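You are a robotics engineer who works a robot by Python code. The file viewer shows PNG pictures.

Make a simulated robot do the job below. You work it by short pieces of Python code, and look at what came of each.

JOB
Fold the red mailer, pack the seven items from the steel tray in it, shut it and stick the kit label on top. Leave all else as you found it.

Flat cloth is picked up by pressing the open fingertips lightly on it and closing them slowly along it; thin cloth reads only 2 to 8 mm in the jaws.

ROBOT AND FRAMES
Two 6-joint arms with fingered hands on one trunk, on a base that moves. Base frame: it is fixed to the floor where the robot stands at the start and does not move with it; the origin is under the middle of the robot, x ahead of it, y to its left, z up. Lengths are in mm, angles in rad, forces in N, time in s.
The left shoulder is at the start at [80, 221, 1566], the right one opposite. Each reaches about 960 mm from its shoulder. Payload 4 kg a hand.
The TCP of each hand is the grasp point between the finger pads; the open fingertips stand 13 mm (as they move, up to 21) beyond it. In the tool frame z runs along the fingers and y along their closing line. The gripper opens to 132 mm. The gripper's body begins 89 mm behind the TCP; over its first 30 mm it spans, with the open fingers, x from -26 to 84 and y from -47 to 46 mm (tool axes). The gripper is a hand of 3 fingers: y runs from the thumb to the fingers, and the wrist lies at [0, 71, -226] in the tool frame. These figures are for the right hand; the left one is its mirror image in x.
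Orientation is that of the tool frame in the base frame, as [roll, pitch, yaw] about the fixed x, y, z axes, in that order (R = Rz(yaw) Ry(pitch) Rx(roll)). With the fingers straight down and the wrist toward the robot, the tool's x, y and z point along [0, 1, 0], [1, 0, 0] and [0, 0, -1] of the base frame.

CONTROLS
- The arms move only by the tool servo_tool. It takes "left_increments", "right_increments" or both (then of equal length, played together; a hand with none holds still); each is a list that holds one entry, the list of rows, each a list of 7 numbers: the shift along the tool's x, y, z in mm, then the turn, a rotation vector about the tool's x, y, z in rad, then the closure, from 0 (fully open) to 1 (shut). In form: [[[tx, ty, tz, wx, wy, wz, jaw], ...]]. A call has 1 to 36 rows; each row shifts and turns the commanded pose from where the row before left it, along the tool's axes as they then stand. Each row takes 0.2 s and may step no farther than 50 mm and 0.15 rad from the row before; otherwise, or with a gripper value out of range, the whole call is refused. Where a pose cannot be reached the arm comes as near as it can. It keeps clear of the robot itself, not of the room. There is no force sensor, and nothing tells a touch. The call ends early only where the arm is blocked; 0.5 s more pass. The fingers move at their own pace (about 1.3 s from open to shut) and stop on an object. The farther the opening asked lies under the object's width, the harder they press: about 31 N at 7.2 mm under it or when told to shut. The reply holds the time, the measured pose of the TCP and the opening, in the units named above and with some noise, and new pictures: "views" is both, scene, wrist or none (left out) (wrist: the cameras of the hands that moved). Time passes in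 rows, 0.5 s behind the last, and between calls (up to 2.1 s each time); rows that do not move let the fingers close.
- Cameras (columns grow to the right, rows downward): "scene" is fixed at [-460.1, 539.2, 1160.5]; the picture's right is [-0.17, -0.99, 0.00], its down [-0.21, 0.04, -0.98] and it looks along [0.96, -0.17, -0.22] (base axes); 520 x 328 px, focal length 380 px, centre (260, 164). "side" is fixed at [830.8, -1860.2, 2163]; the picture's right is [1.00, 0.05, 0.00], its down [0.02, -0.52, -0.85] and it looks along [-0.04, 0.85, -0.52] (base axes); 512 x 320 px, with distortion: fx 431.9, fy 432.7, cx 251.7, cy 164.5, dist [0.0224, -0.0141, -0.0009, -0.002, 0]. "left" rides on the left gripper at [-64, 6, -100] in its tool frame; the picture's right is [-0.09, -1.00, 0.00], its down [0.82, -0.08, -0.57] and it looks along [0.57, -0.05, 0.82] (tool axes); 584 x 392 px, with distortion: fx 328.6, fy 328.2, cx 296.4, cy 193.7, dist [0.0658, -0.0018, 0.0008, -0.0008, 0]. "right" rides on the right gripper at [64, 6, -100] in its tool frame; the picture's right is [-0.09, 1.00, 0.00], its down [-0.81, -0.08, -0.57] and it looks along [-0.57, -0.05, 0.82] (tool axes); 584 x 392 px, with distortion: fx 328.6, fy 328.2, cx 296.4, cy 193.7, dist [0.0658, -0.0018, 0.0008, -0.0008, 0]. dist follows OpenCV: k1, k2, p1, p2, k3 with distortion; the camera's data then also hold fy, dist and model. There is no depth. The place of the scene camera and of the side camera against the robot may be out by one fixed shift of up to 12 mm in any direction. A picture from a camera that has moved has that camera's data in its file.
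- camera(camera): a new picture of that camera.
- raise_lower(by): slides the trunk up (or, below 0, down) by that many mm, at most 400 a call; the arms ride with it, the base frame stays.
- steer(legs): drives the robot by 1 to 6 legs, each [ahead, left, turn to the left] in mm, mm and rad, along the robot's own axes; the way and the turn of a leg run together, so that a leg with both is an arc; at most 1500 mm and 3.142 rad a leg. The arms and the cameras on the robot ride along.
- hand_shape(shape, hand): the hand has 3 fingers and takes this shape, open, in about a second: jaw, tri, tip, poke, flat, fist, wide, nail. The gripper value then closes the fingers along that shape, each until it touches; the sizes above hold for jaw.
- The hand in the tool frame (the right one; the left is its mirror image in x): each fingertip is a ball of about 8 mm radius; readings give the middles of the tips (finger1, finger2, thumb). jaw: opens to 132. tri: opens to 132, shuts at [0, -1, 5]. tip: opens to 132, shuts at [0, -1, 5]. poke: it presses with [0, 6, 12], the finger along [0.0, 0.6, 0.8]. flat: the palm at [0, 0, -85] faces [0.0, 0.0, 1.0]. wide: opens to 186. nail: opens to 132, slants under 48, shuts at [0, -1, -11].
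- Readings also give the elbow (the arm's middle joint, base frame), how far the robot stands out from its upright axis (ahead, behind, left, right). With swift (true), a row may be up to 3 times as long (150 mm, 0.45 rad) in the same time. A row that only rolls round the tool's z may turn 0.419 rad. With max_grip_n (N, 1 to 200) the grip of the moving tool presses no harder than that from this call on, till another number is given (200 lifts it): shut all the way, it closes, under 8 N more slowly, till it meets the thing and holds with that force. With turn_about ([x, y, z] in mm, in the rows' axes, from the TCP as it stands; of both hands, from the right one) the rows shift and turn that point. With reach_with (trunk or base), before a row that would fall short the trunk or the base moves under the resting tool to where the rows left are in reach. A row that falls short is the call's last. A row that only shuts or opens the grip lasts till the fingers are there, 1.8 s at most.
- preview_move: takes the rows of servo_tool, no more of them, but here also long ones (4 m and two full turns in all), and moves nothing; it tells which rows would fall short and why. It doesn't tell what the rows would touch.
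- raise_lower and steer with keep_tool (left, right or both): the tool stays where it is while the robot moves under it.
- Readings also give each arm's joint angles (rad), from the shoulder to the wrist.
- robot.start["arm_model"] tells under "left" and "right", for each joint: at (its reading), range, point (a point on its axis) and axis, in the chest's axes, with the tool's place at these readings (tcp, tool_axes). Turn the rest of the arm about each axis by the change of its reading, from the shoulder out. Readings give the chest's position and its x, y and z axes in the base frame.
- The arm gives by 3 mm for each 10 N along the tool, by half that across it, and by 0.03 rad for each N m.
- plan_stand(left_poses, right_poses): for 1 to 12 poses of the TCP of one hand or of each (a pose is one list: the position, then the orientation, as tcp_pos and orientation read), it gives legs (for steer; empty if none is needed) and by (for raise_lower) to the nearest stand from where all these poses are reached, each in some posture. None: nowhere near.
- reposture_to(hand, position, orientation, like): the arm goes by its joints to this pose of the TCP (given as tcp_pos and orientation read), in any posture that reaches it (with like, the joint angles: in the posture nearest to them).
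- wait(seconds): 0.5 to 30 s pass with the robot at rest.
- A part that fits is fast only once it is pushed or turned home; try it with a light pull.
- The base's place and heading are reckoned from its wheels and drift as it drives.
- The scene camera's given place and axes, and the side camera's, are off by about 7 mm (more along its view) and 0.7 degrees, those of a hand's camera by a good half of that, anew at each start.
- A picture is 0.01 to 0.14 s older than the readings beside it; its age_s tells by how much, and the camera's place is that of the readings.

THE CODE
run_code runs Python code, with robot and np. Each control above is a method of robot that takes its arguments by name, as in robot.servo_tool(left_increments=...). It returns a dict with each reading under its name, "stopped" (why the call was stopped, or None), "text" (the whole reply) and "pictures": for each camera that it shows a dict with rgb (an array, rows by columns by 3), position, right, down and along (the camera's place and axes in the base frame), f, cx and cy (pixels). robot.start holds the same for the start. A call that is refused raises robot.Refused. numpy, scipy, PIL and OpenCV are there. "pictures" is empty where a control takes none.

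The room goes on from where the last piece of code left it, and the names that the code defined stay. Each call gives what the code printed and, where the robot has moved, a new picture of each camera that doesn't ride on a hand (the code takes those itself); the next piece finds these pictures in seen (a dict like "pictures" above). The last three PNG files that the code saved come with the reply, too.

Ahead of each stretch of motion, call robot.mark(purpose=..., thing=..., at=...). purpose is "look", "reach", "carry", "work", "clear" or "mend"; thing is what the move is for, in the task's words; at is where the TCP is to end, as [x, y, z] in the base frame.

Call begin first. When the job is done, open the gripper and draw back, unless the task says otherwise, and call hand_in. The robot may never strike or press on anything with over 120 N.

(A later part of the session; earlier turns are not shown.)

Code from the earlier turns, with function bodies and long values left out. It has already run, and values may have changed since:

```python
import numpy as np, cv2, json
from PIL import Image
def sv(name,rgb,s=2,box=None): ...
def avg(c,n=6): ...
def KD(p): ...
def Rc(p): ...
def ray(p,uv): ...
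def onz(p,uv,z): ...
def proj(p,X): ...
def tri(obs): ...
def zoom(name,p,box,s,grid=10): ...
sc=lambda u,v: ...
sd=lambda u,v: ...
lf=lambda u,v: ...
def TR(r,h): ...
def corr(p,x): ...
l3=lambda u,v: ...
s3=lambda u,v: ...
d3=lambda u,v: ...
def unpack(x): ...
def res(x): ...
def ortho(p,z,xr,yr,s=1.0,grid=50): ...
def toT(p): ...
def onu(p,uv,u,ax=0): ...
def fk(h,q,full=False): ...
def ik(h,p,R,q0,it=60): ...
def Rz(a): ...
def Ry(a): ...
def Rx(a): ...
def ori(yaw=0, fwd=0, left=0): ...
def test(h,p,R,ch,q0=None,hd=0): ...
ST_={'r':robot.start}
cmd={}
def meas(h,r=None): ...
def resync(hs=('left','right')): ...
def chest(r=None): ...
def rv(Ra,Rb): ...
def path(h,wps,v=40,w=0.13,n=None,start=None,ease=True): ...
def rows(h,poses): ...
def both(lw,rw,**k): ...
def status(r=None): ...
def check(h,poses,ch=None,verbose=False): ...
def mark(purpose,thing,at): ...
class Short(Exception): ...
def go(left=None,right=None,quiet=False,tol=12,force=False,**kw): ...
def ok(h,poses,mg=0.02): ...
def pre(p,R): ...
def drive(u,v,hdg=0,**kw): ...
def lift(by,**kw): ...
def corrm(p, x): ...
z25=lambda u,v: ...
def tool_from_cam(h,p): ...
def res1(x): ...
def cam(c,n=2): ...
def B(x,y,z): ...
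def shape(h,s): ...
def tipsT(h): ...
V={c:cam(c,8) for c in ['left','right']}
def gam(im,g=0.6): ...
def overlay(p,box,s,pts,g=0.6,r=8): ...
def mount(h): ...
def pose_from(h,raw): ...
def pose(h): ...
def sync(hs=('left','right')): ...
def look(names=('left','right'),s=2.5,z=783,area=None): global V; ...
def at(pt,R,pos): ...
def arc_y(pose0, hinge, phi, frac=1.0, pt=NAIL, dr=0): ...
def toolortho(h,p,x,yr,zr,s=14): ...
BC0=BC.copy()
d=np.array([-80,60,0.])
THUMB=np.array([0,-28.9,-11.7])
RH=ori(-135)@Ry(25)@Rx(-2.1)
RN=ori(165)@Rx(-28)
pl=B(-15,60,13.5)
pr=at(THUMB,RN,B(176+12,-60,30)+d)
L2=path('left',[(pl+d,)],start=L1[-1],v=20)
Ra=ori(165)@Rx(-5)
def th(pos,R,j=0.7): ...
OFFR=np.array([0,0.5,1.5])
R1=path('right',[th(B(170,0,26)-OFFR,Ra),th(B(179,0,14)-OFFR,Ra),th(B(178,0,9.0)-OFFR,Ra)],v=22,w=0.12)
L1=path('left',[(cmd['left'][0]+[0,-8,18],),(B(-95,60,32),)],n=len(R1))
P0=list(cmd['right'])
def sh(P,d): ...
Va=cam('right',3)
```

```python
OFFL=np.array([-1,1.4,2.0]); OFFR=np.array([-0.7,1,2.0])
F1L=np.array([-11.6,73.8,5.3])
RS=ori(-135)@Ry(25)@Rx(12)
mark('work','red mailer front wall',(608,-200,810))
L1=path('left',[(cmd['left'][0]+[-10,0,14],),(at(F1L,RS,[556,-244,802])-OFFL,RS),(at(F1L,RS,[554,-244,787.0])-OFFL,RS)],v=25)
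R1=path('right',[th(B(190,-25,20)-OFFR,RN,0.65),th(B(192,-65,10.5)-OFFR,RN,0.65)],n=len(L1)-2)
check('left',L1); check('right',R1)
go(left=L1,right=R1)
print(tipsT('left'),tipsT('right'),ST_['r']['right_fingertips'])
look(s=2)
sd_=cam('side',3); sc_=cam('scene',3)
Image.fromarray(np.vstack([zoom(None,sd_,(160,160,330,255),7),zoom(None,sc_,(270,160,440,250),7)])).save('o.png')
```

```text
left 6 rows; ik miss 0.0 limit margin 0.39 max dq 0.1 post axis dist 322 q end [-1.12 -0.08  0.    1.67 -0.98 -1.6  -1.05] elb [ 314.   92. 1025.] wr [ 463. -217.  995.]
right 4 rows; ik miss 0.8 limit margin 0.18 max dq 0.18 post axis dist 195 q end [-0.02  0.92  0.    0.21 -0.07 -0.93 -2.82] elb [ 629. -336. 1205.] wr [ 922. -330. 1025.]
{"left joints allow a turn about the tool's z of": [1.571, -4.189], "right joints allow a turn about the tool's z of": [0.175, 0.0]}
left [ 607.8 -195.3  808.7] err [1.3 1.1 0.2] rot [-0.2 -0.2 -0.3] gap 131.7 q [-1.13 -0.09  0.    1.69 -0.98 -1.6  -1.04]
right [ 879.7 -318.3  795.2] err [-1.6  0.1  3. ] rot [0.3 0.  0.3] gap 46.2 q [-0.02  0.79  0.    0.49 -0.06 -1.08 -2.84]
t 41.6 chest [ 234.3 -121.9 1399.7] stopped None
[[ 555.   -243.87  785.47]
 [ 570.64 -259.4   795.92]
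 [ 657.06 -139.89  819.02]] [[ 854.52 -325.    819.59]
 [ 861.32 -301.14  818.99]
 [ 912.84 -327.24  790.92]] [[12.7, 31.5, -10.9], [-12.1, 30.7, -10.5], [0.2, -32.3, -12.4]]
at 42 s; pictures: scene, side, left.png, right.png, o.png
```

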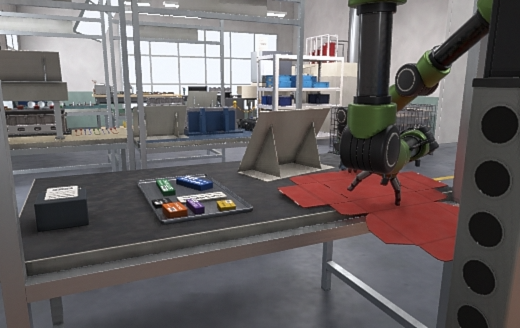

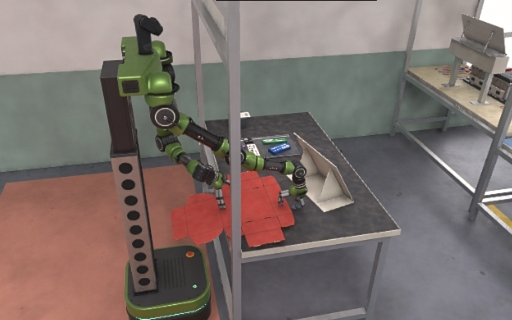

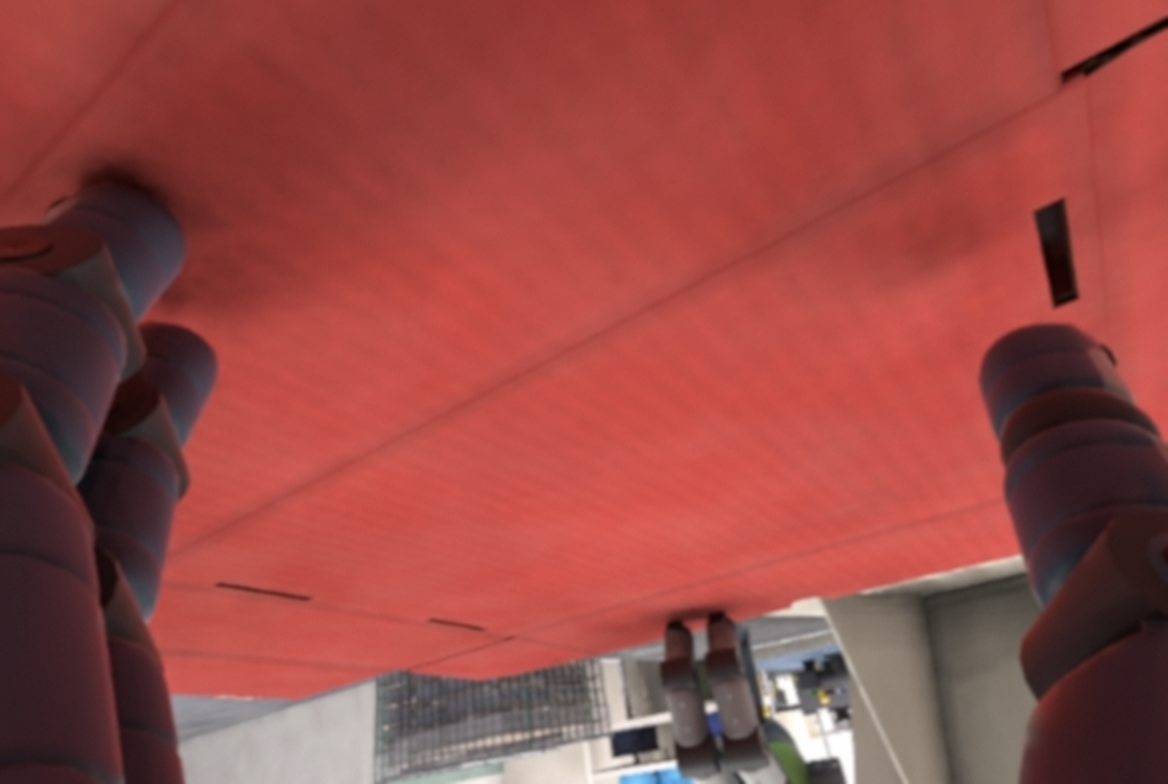

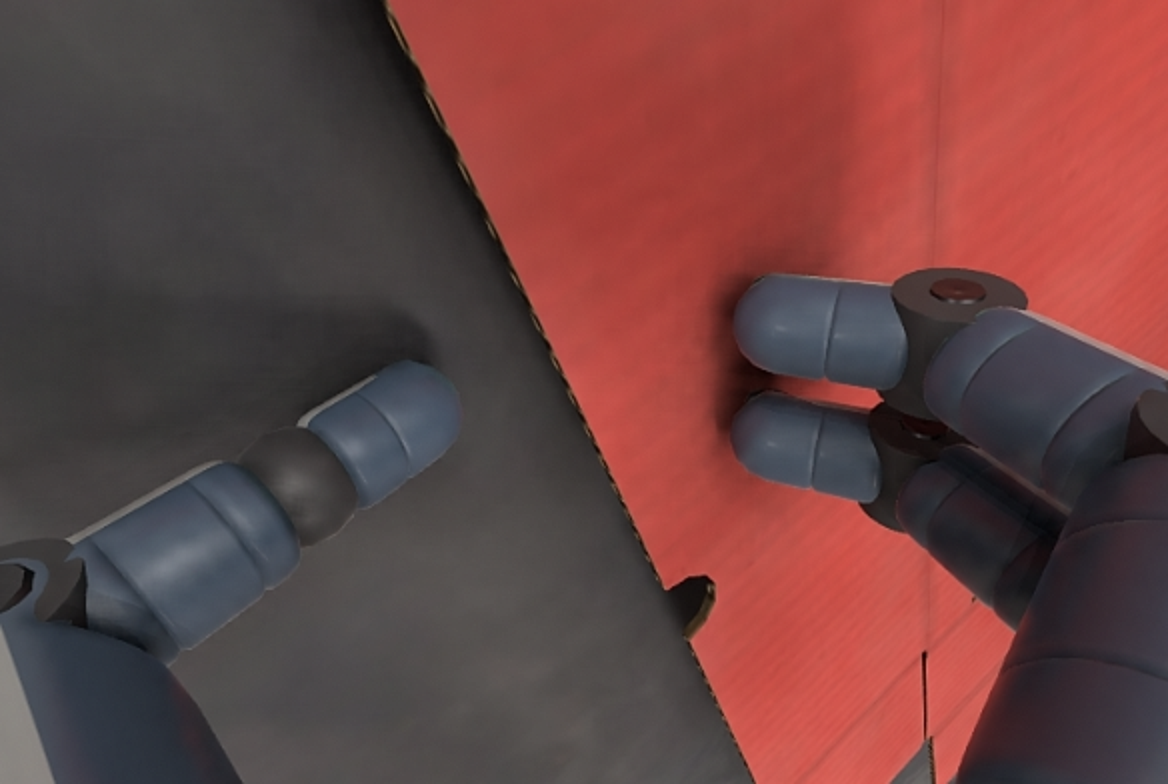

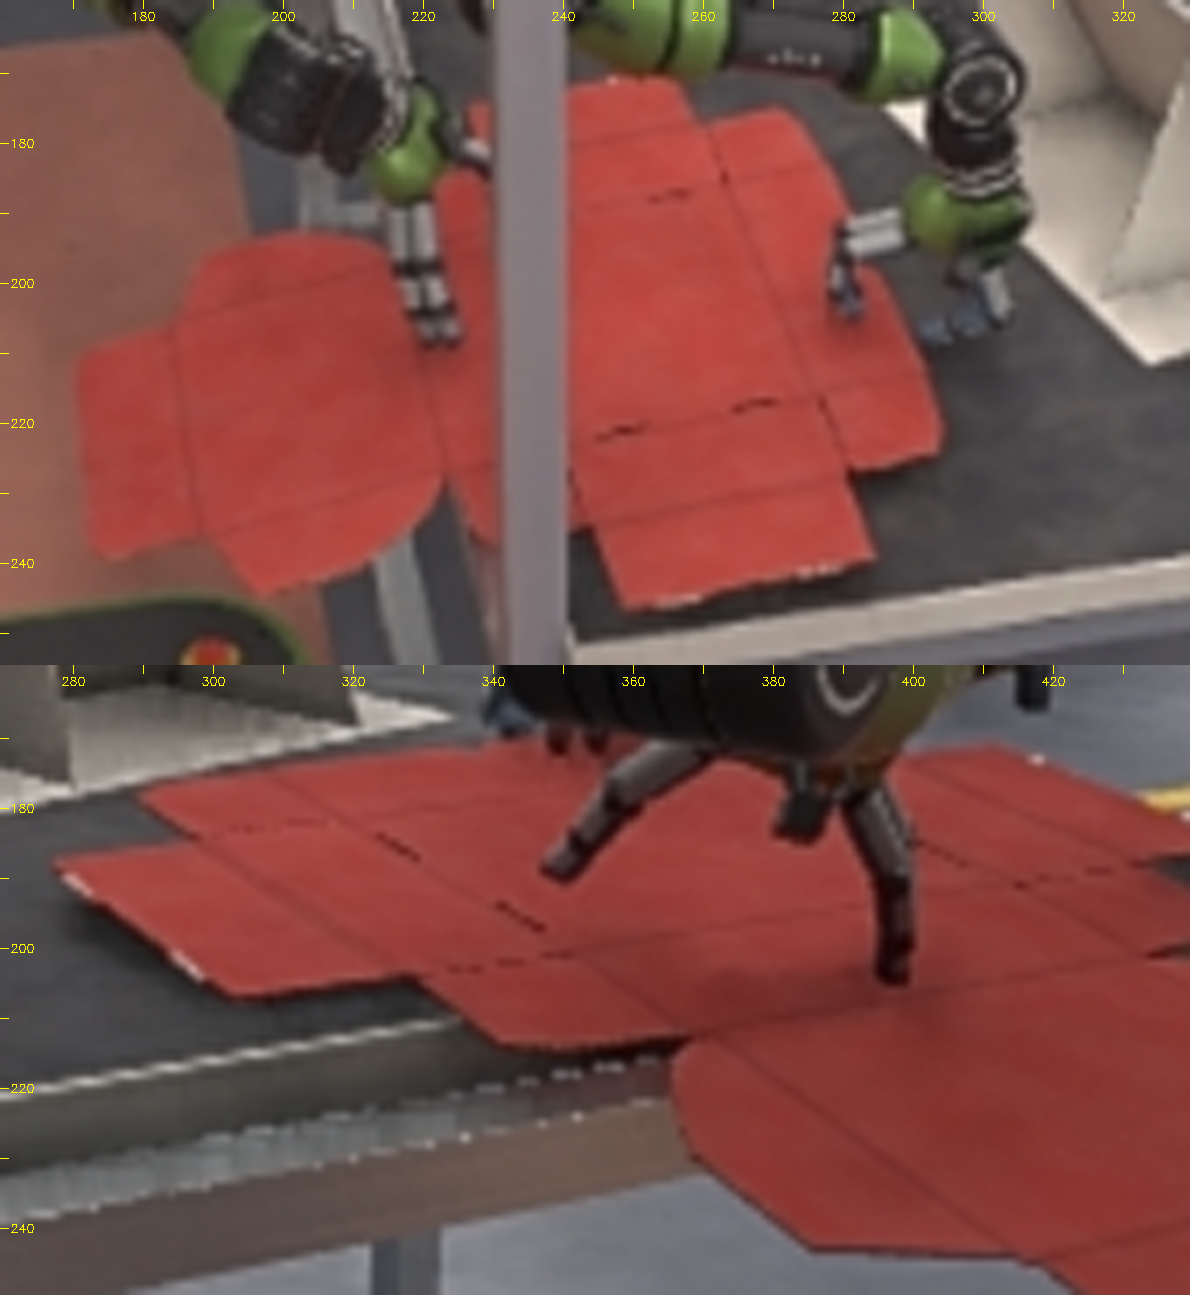

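```python
THUMB=np.array([0,-32.3,-12.2])
mark('work','red mailer front wall',B(130,-60,14))
go(right=path('right',[th(B(159,-65,10.5)-OFFR,RN,0.65)],v=14),quiet=True)
mark('reach','red mailer base',B(-15,60,14))
pl=B(-15,60,14.0)
L1=path('left',[(cmd['left'][0]+[6,0,14],),(pl+[-12,0,22],RH),(pl+[0,0,8],RH),(pl,RH)],v=22)
go(left=L1)
print(tipsT('left'),tipsT('right'))
look(s=2)
Image.fromarray(np.vstack([ortho(V[h],782,(620,1000),(-520,140),2,50) for h in V])).save('o.png')
```

```text
{"right joints allow a turn about the tool's z of": [0.698, 0.0]}
{"left joints allow a turn about the tool's z of": [1.222, -4.712]}
left [ 701.6 -200.   797.8] err [-1.9  0.5  3.3] rot [ 0.4 -0.5 -0.1] gap 131.8 q [-0.78  0.02  0.    1.6  -0.71 -1.26 -1.32]
right [ 843.2 -318.3  795.9] err [-2.  -0.7  2.5] rot [0.5 0.4 0.1] gap 48.3 q [-0.02  0.59  0.    0.85 -0.05 -1.25 -2.85]
t 45.0 chest [ 234.1 -122.4 1400.9] stopped None
[[ 640.82 -245.78  790.9 ]
 [ 657.31 -260.79  800.42]
 [ 756.49 -149.51  792.38]] [[ 818.15 -324.96  820.44]
 [ 825.01 -301.12  819.85]
 [ 876.52 -327.36  789.53]]
at 45 s; pictures: scene, side, left.png, right.png, o.png
```

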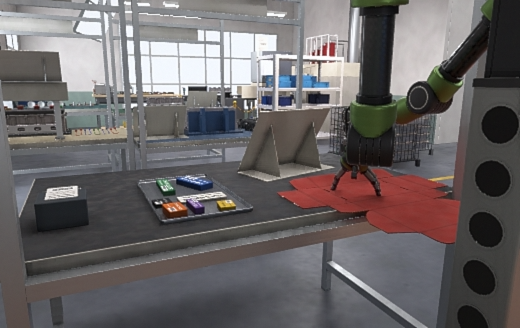

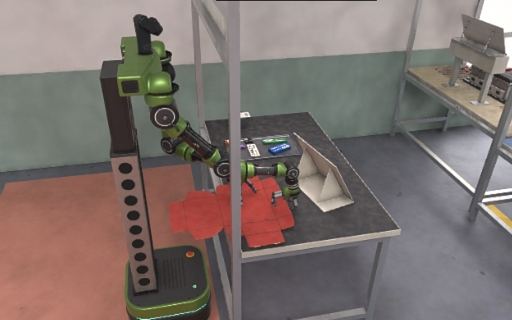

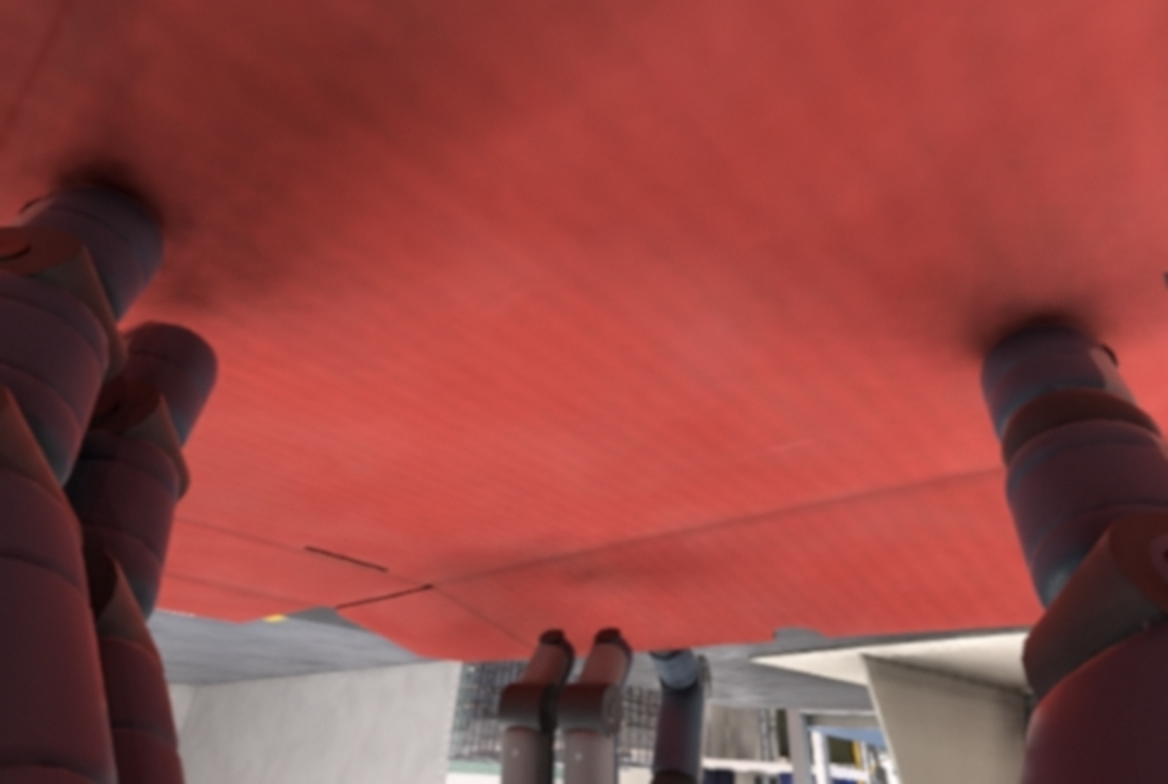

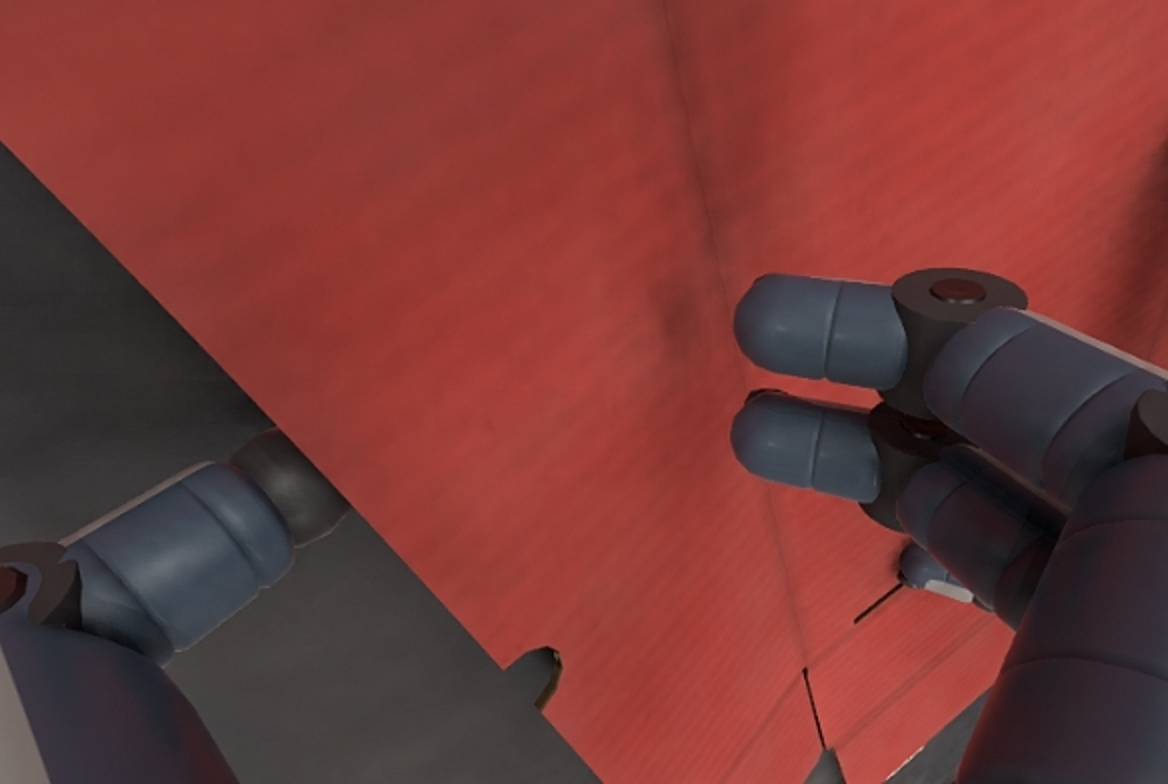

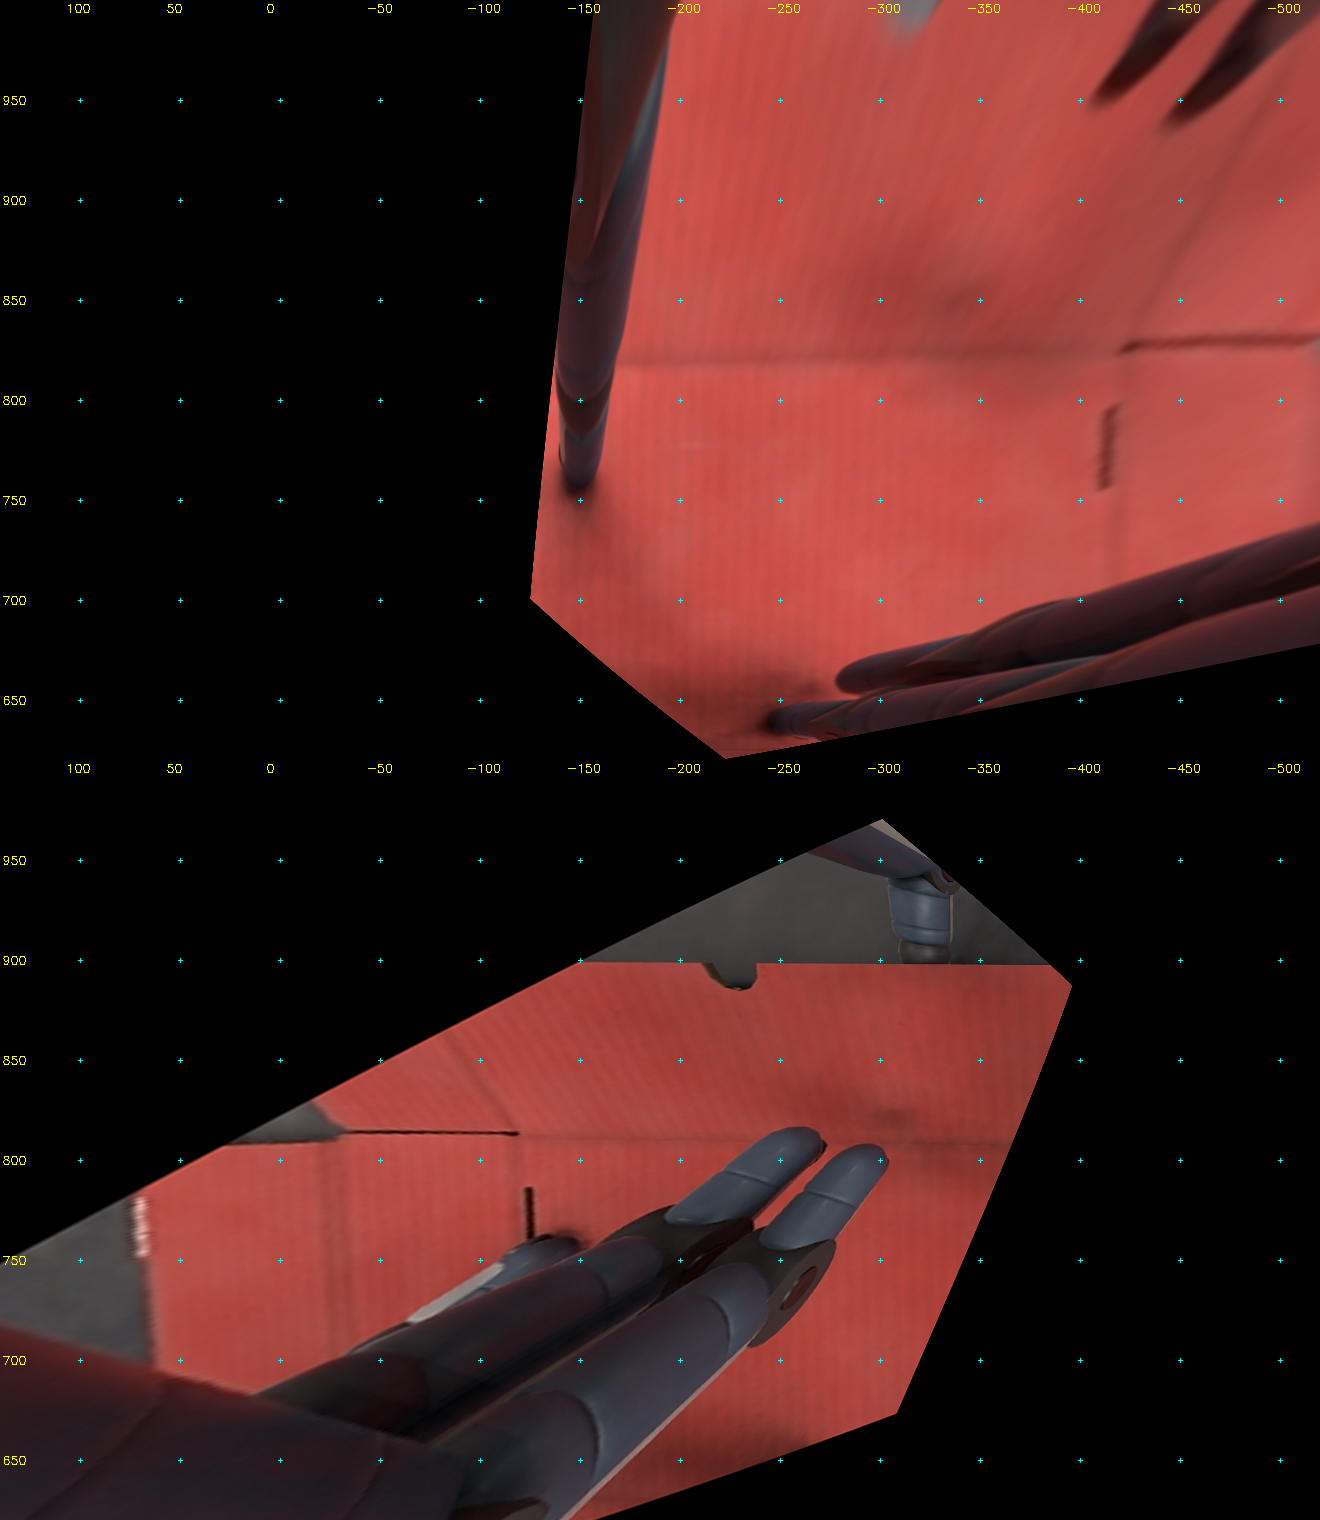

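```python
HF=np.array([810.5,-325.5,781.5])
def wallF(phi,r=66,off=9.5,v=None):
    a=np.radians(phi); p=HF+np.array([r*np.cos(a)+off*np.sin(a),0,r*np.sin(a)-off*np.cos(a)])
    if v is not None: p[1]=v
    return p
def RF(phi): return ori(165)@Rx(np.interp(phi,[15,75,120],[-28,0,8]))
mark('work','red mailer front wall',wallF(120))
RH2=ori(-135)@Ry(25)@Rx(-3.3)
L1=[[pl+[0,0,-1.5],RH2,0.0]]
R1=[list(cmd['right'])]+[list(th(wallF(a)-OFFR,RF(a),0.65)) for a in (20,29,40,52,64,76,88,99,109,116,120)]
go(left=L1,right=R1)
print(tipsT('left'),tipsT('right'))
def fixed(name='o.png'):
    global sd_,sc_
    sd_=cam('side',3); sc_=cam('scene',3)
    Image.fromarray(np.vstack([zoom(None,sd_,(160,140,330,255),7),zoom(None,sc_,(270,130,440,240),7)])).save(name)
look(s=2); fixed()
```

```text
{"left joints allow a turn about the tool's z of": [1.047, -4.712], "right joints allow a turn about the tool's z of": [1.745, -0.175]}
left [ 701.8 -201.9  797.2] err [-1.7 -1.4  4.2] rot [ 0.4 -0.7  0. ] gap 132.3 q [-0.77  0.02  0.    1.6  -0.69 -1.25 -1.34]
right [ 757.5 -318.9  829. ] err [ 0.3 -0.3  4.2] rot [ 0.1 -0.1  0.3] gap 46.5 q [-0.14 -0.08  0.    1.82 -0.36 -0.97 -2.66]
t 48.0 chest [ 232.4 -121.2 1400.5] stopped None
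[[ 643.32 -246.08  789.7 ]
 [ 657.11 -262.35  801.12]
 [ 756.97 -151.9   790.5 ]] [[ 722.64 -322.94  835.35]
 [ 729.74 -299.17  835.12]
 [ 786.74 -326.19  845.28]]
at 48 s; pictures: scene, side, left.png, right.png, o.png
```

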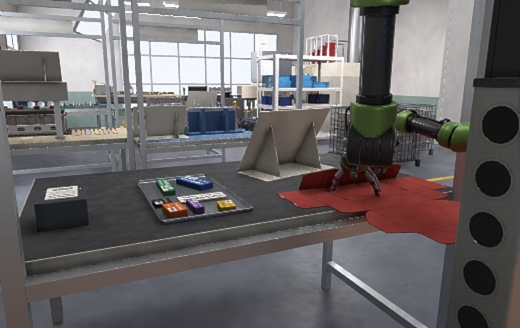

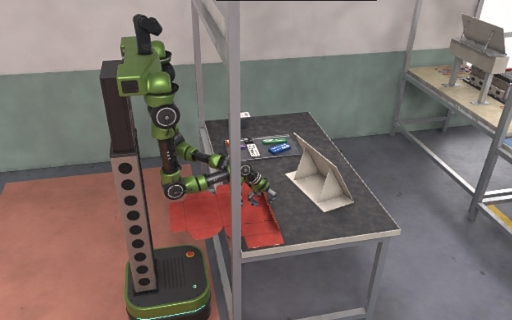

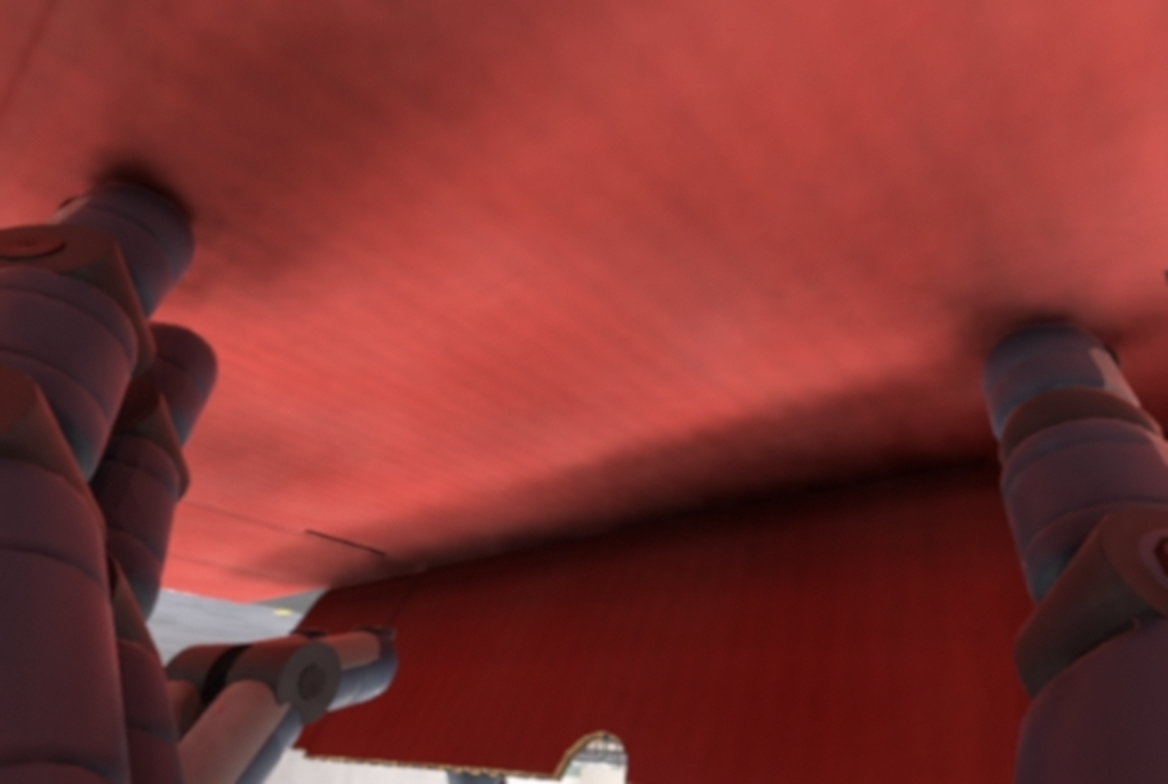

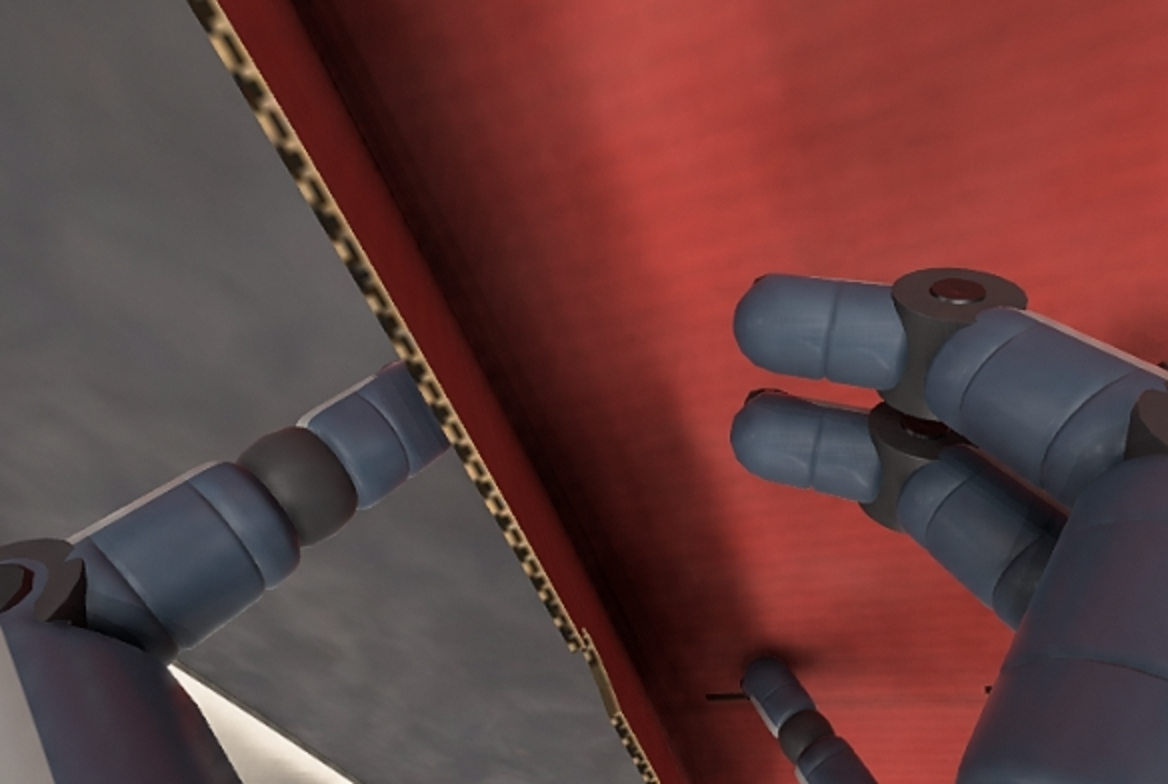

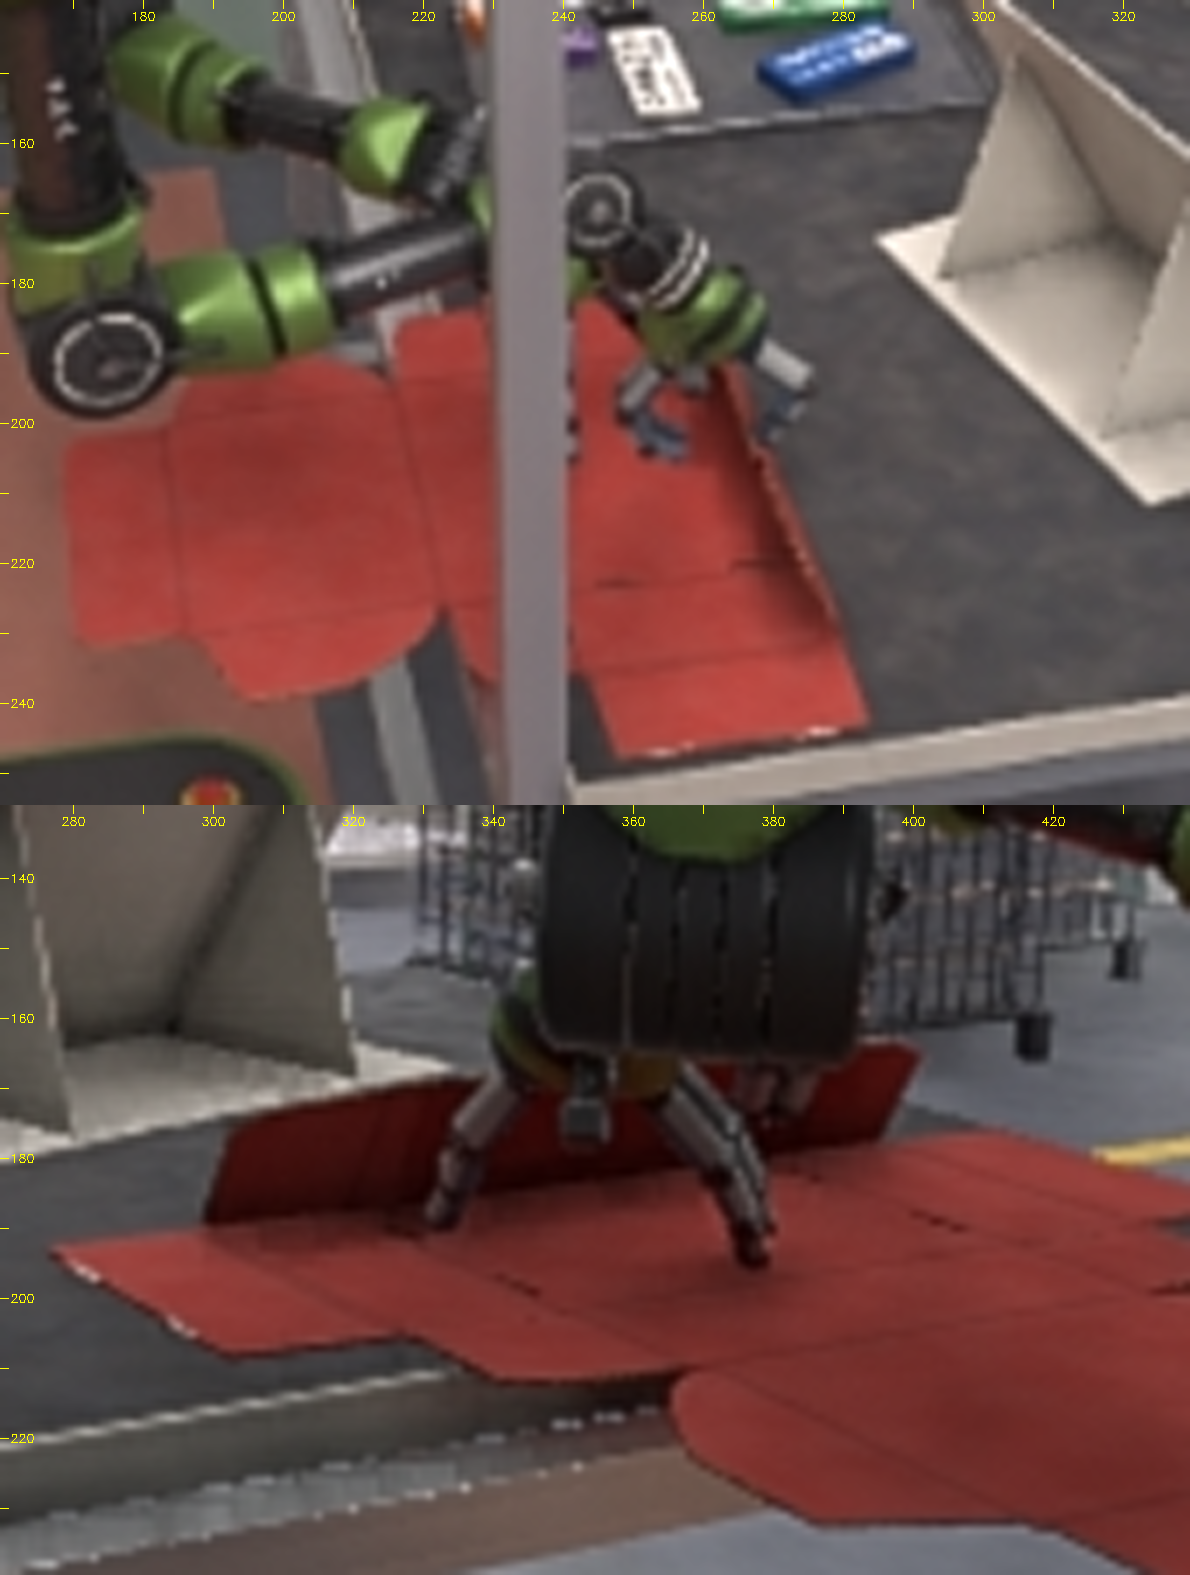

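```python
def wall_angle(p,uvs,hx,r=84,hz=781.5):
    out=[]
    for uv in uvs:
        d=ray(p,uv); o=p['position']; a=d[[0,2]]; b=o[[0,2]]-[hx,hz]
        A=a@a; Bq=2*a@b; Cq=b@b-r*r; t=(-Bq-np.sqrt(Bq*Bq-4*A*Cq))/(2*A); X_=o+t*d
        out.append((np.degrees(np.arctan2(X_[2]-hz,X_[0]-hx)).round(1),X_.round()))
    return out
print(wall_angle(V['right'],[(105,5),(200,172),(280,312)],810.5))
mark('clear','red mailer front wall',wallF(70))
go(right=[list(th(wallF(a)-OFFR,RF(110),0.65)) for a in (112,100,88,78,72)])
look(s=2); fixed()
```

```text
[(np.float64(116.5), array([ 773., -386.,  857.])), (np.float64(115.6), array([ 774., -345.,  857.])), (np.float64(114.9), array([ 775., -281.,  858.]))]
{"right joints allow a turn about the tool's z of": [1.92, -0.175]}
left [ 702.2 -201.6  797.1] err [-1.3 -1.1  4.1] rot [ 0.4 -0.9 -0.1] gap 132.3 q [-0.77  0.02  0.    1.6  -0.69 -1.25 -1.33]
right [ 811.3 -318.1  826.1] err [0.4 0.4 2.4] rot [0.1 0.  0.3] gap 46.5 q [-0.12  0.08  0.    1.64 -0.32 -0.97 -2.69]
t 50.4 chest [ 232.2 -121.1 1400.5] stopped None
at 50 s; pictures: scene, side, left.png, right.png, o.png
```

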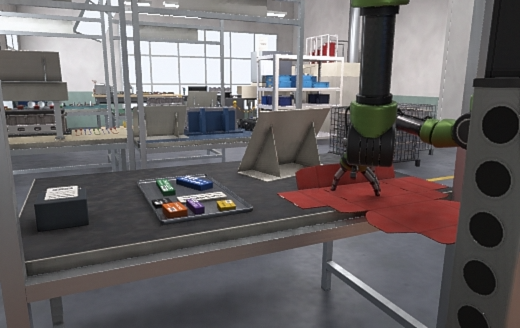

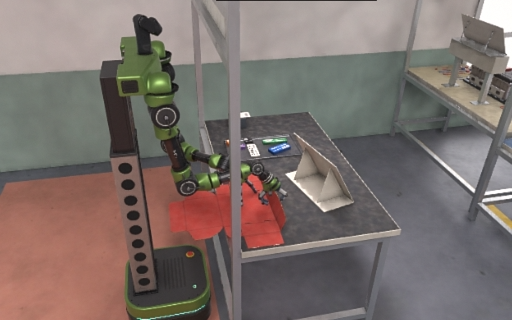

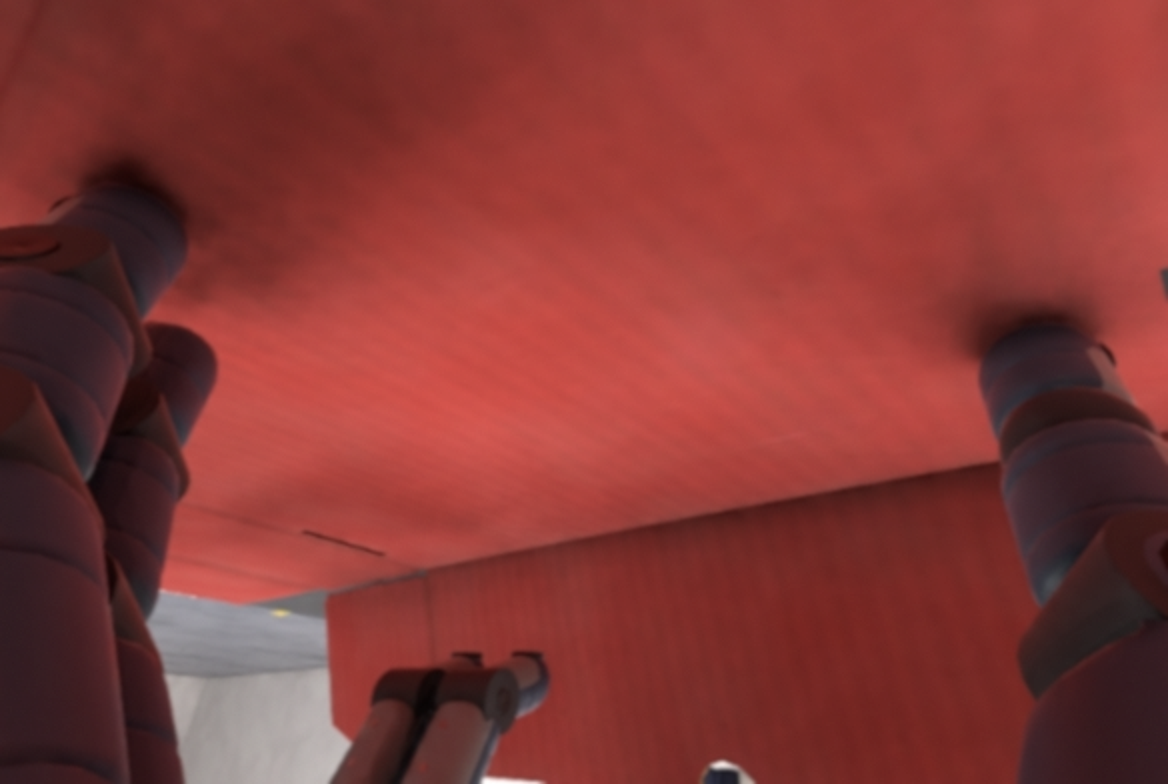

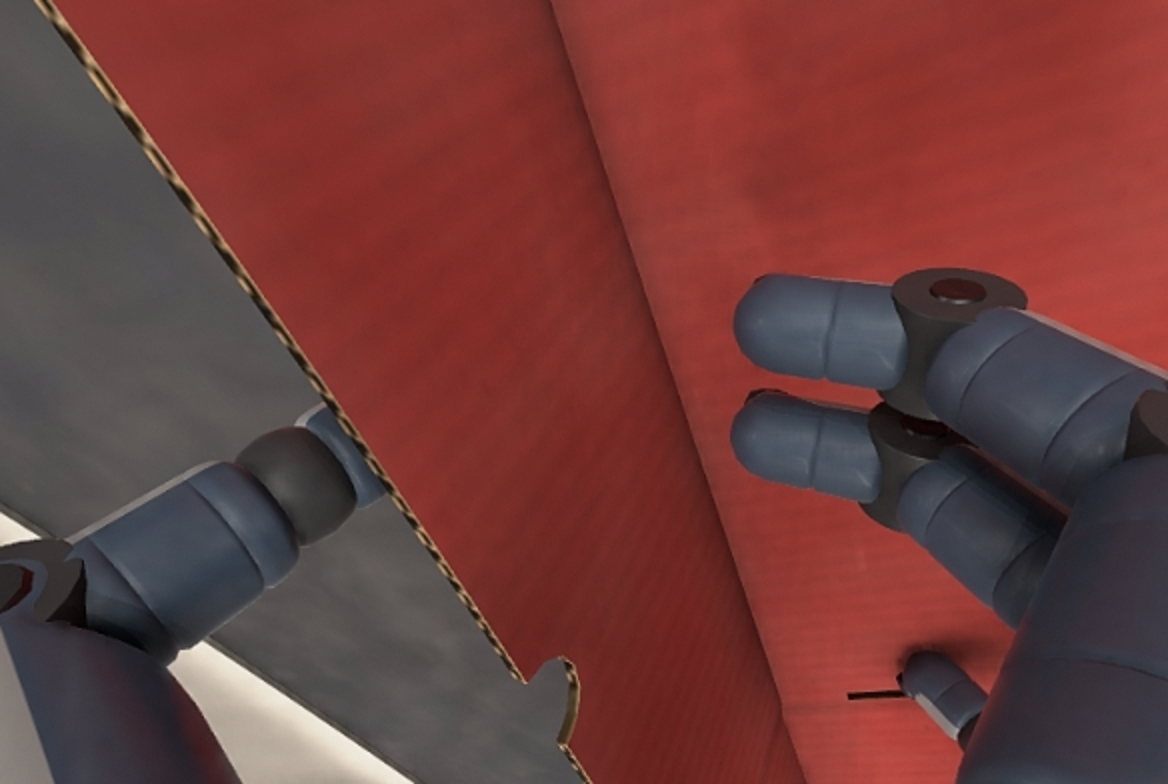

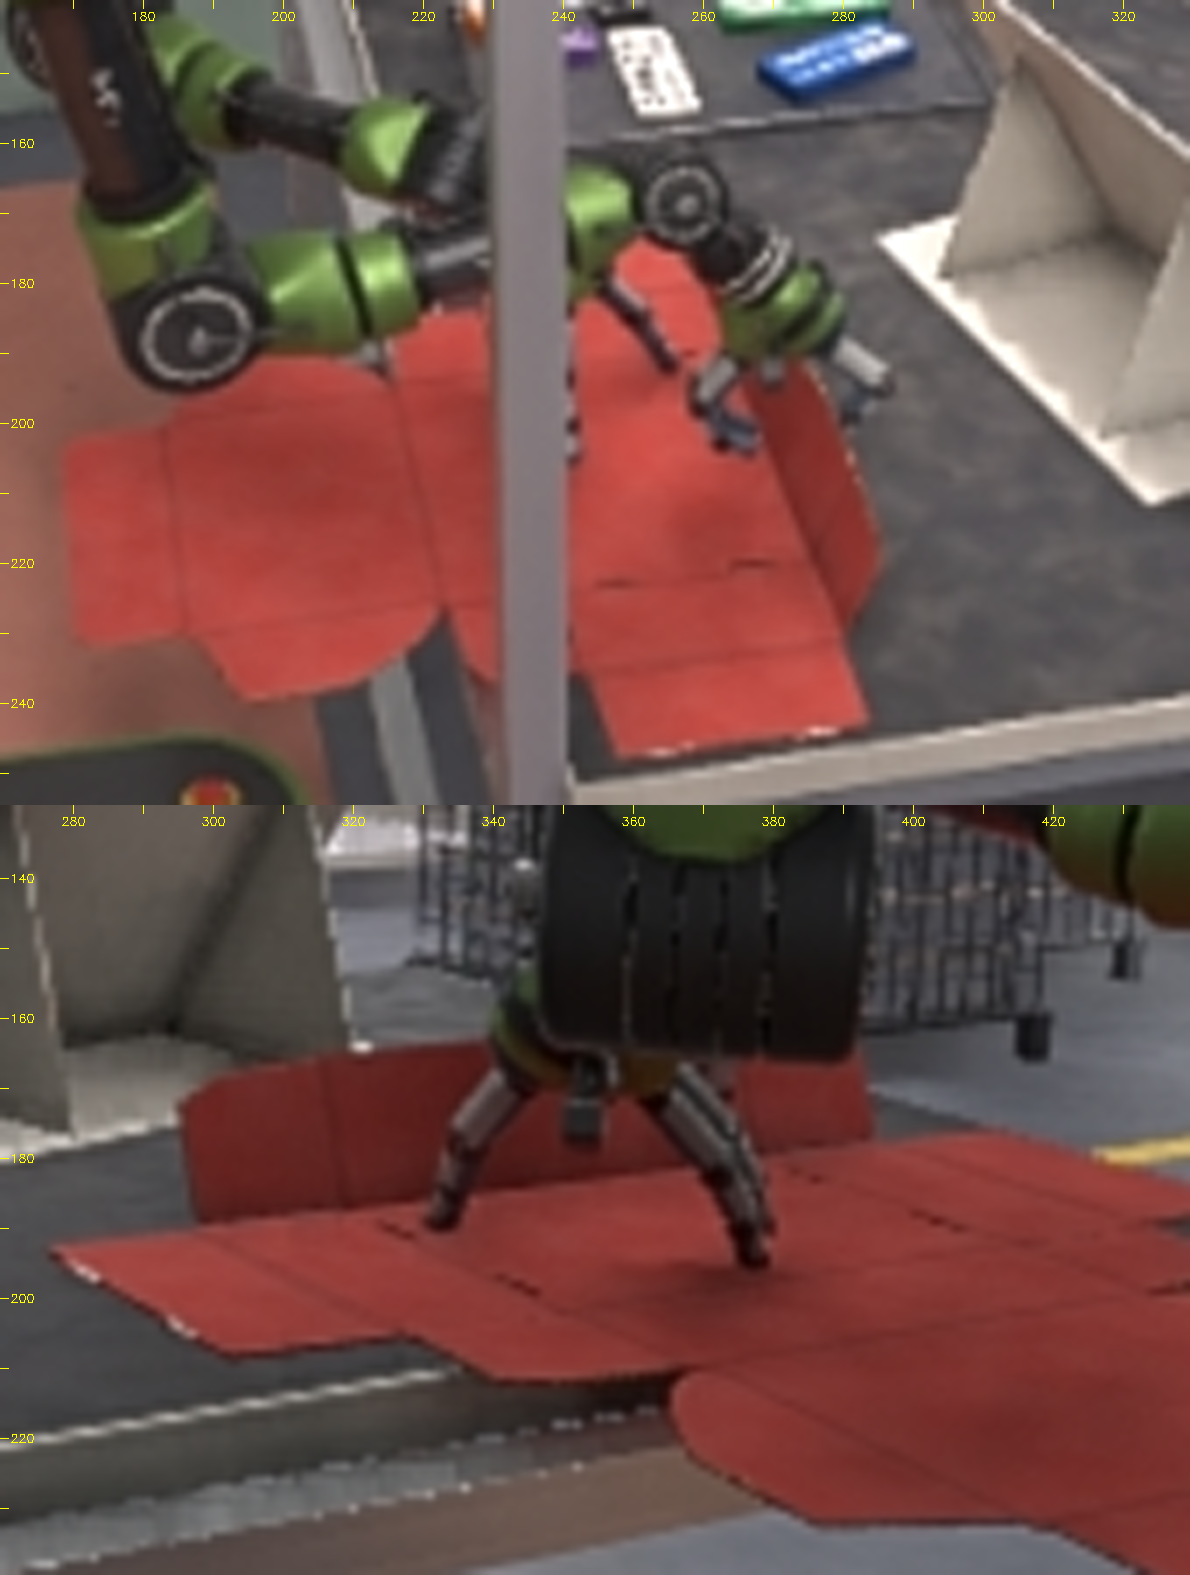

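```python
print(wall_angle(V['right'],[(28,3),(168,207),(258,336)],810.5))
print([onz(V['right'],uv,782).round(1) for uv in [(277,3),(345,225),(391,352)]])
t=tipsT('right')[2]; print(t, np.degrees(np.arctan2(t[2]-781.5,t[0]-810.5)+np.arcsin(9/np.hypot(t[2]-781.5,t[0]-810.5))))
```

```text
[(np.float64(73.6), array([ 834., -390.,  862.])), (np.float64(71.5), array([ 837., -341.,  861.])), (np.float64(71.2), array([ 838., -279.,  861.]))]
[array([ 806.1, -372.1,  782. ]), array([ 810.3, -256.8,  782. ]), array([ 810.6, -125. ,  782. ])]
[ 841.01 -325.5   841.38] 70.69773479043687
at 50 s; pictures: none, as the robot has not moved
```

```python
go(right=[list(th(wallF(a)-OFFR,ori(165)@Rx(t),0.65)) for a,t in ((66,3),(56,-3),(46,-9),(40,-12))])
def red_edge(p):
    pass
look(('right',),s=2); fixed()
t=tipsT('right')[2]; print(t, np.degrees(np.arctan2(t[2]-781.5,t[0]-810.5)+np.arcsin(9/np.hypot(t[2]-781.5,t[0]-810.5))))
```

```text
{"right joints allow a turn about the tool's z of": [1.92, -0.175]}
left [ 703.  -200.1  796.7] err [-0.5  0.4  3.7] rot [ 0.3 -0.9 -0.1] gap 130.7 q [-0.77  0.02  0.    1.6  -0.69 -1.25 -1.33]
right [ 835.1 -316.1  811.6] err [0.2 1.6 2.2] rot [0.  0.  0.2] gap 46.2 q [-0.06  0.34  0.    1.31 -0.16 -1.19 -2.8 ]
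t 51.8 chest [ 232.9 -121.2 1400.5] stopped None
[ 867.93 -324.33  816.56] 39.09142236945518
at 52 s; pictures: scene, side, right.png, o.png
```

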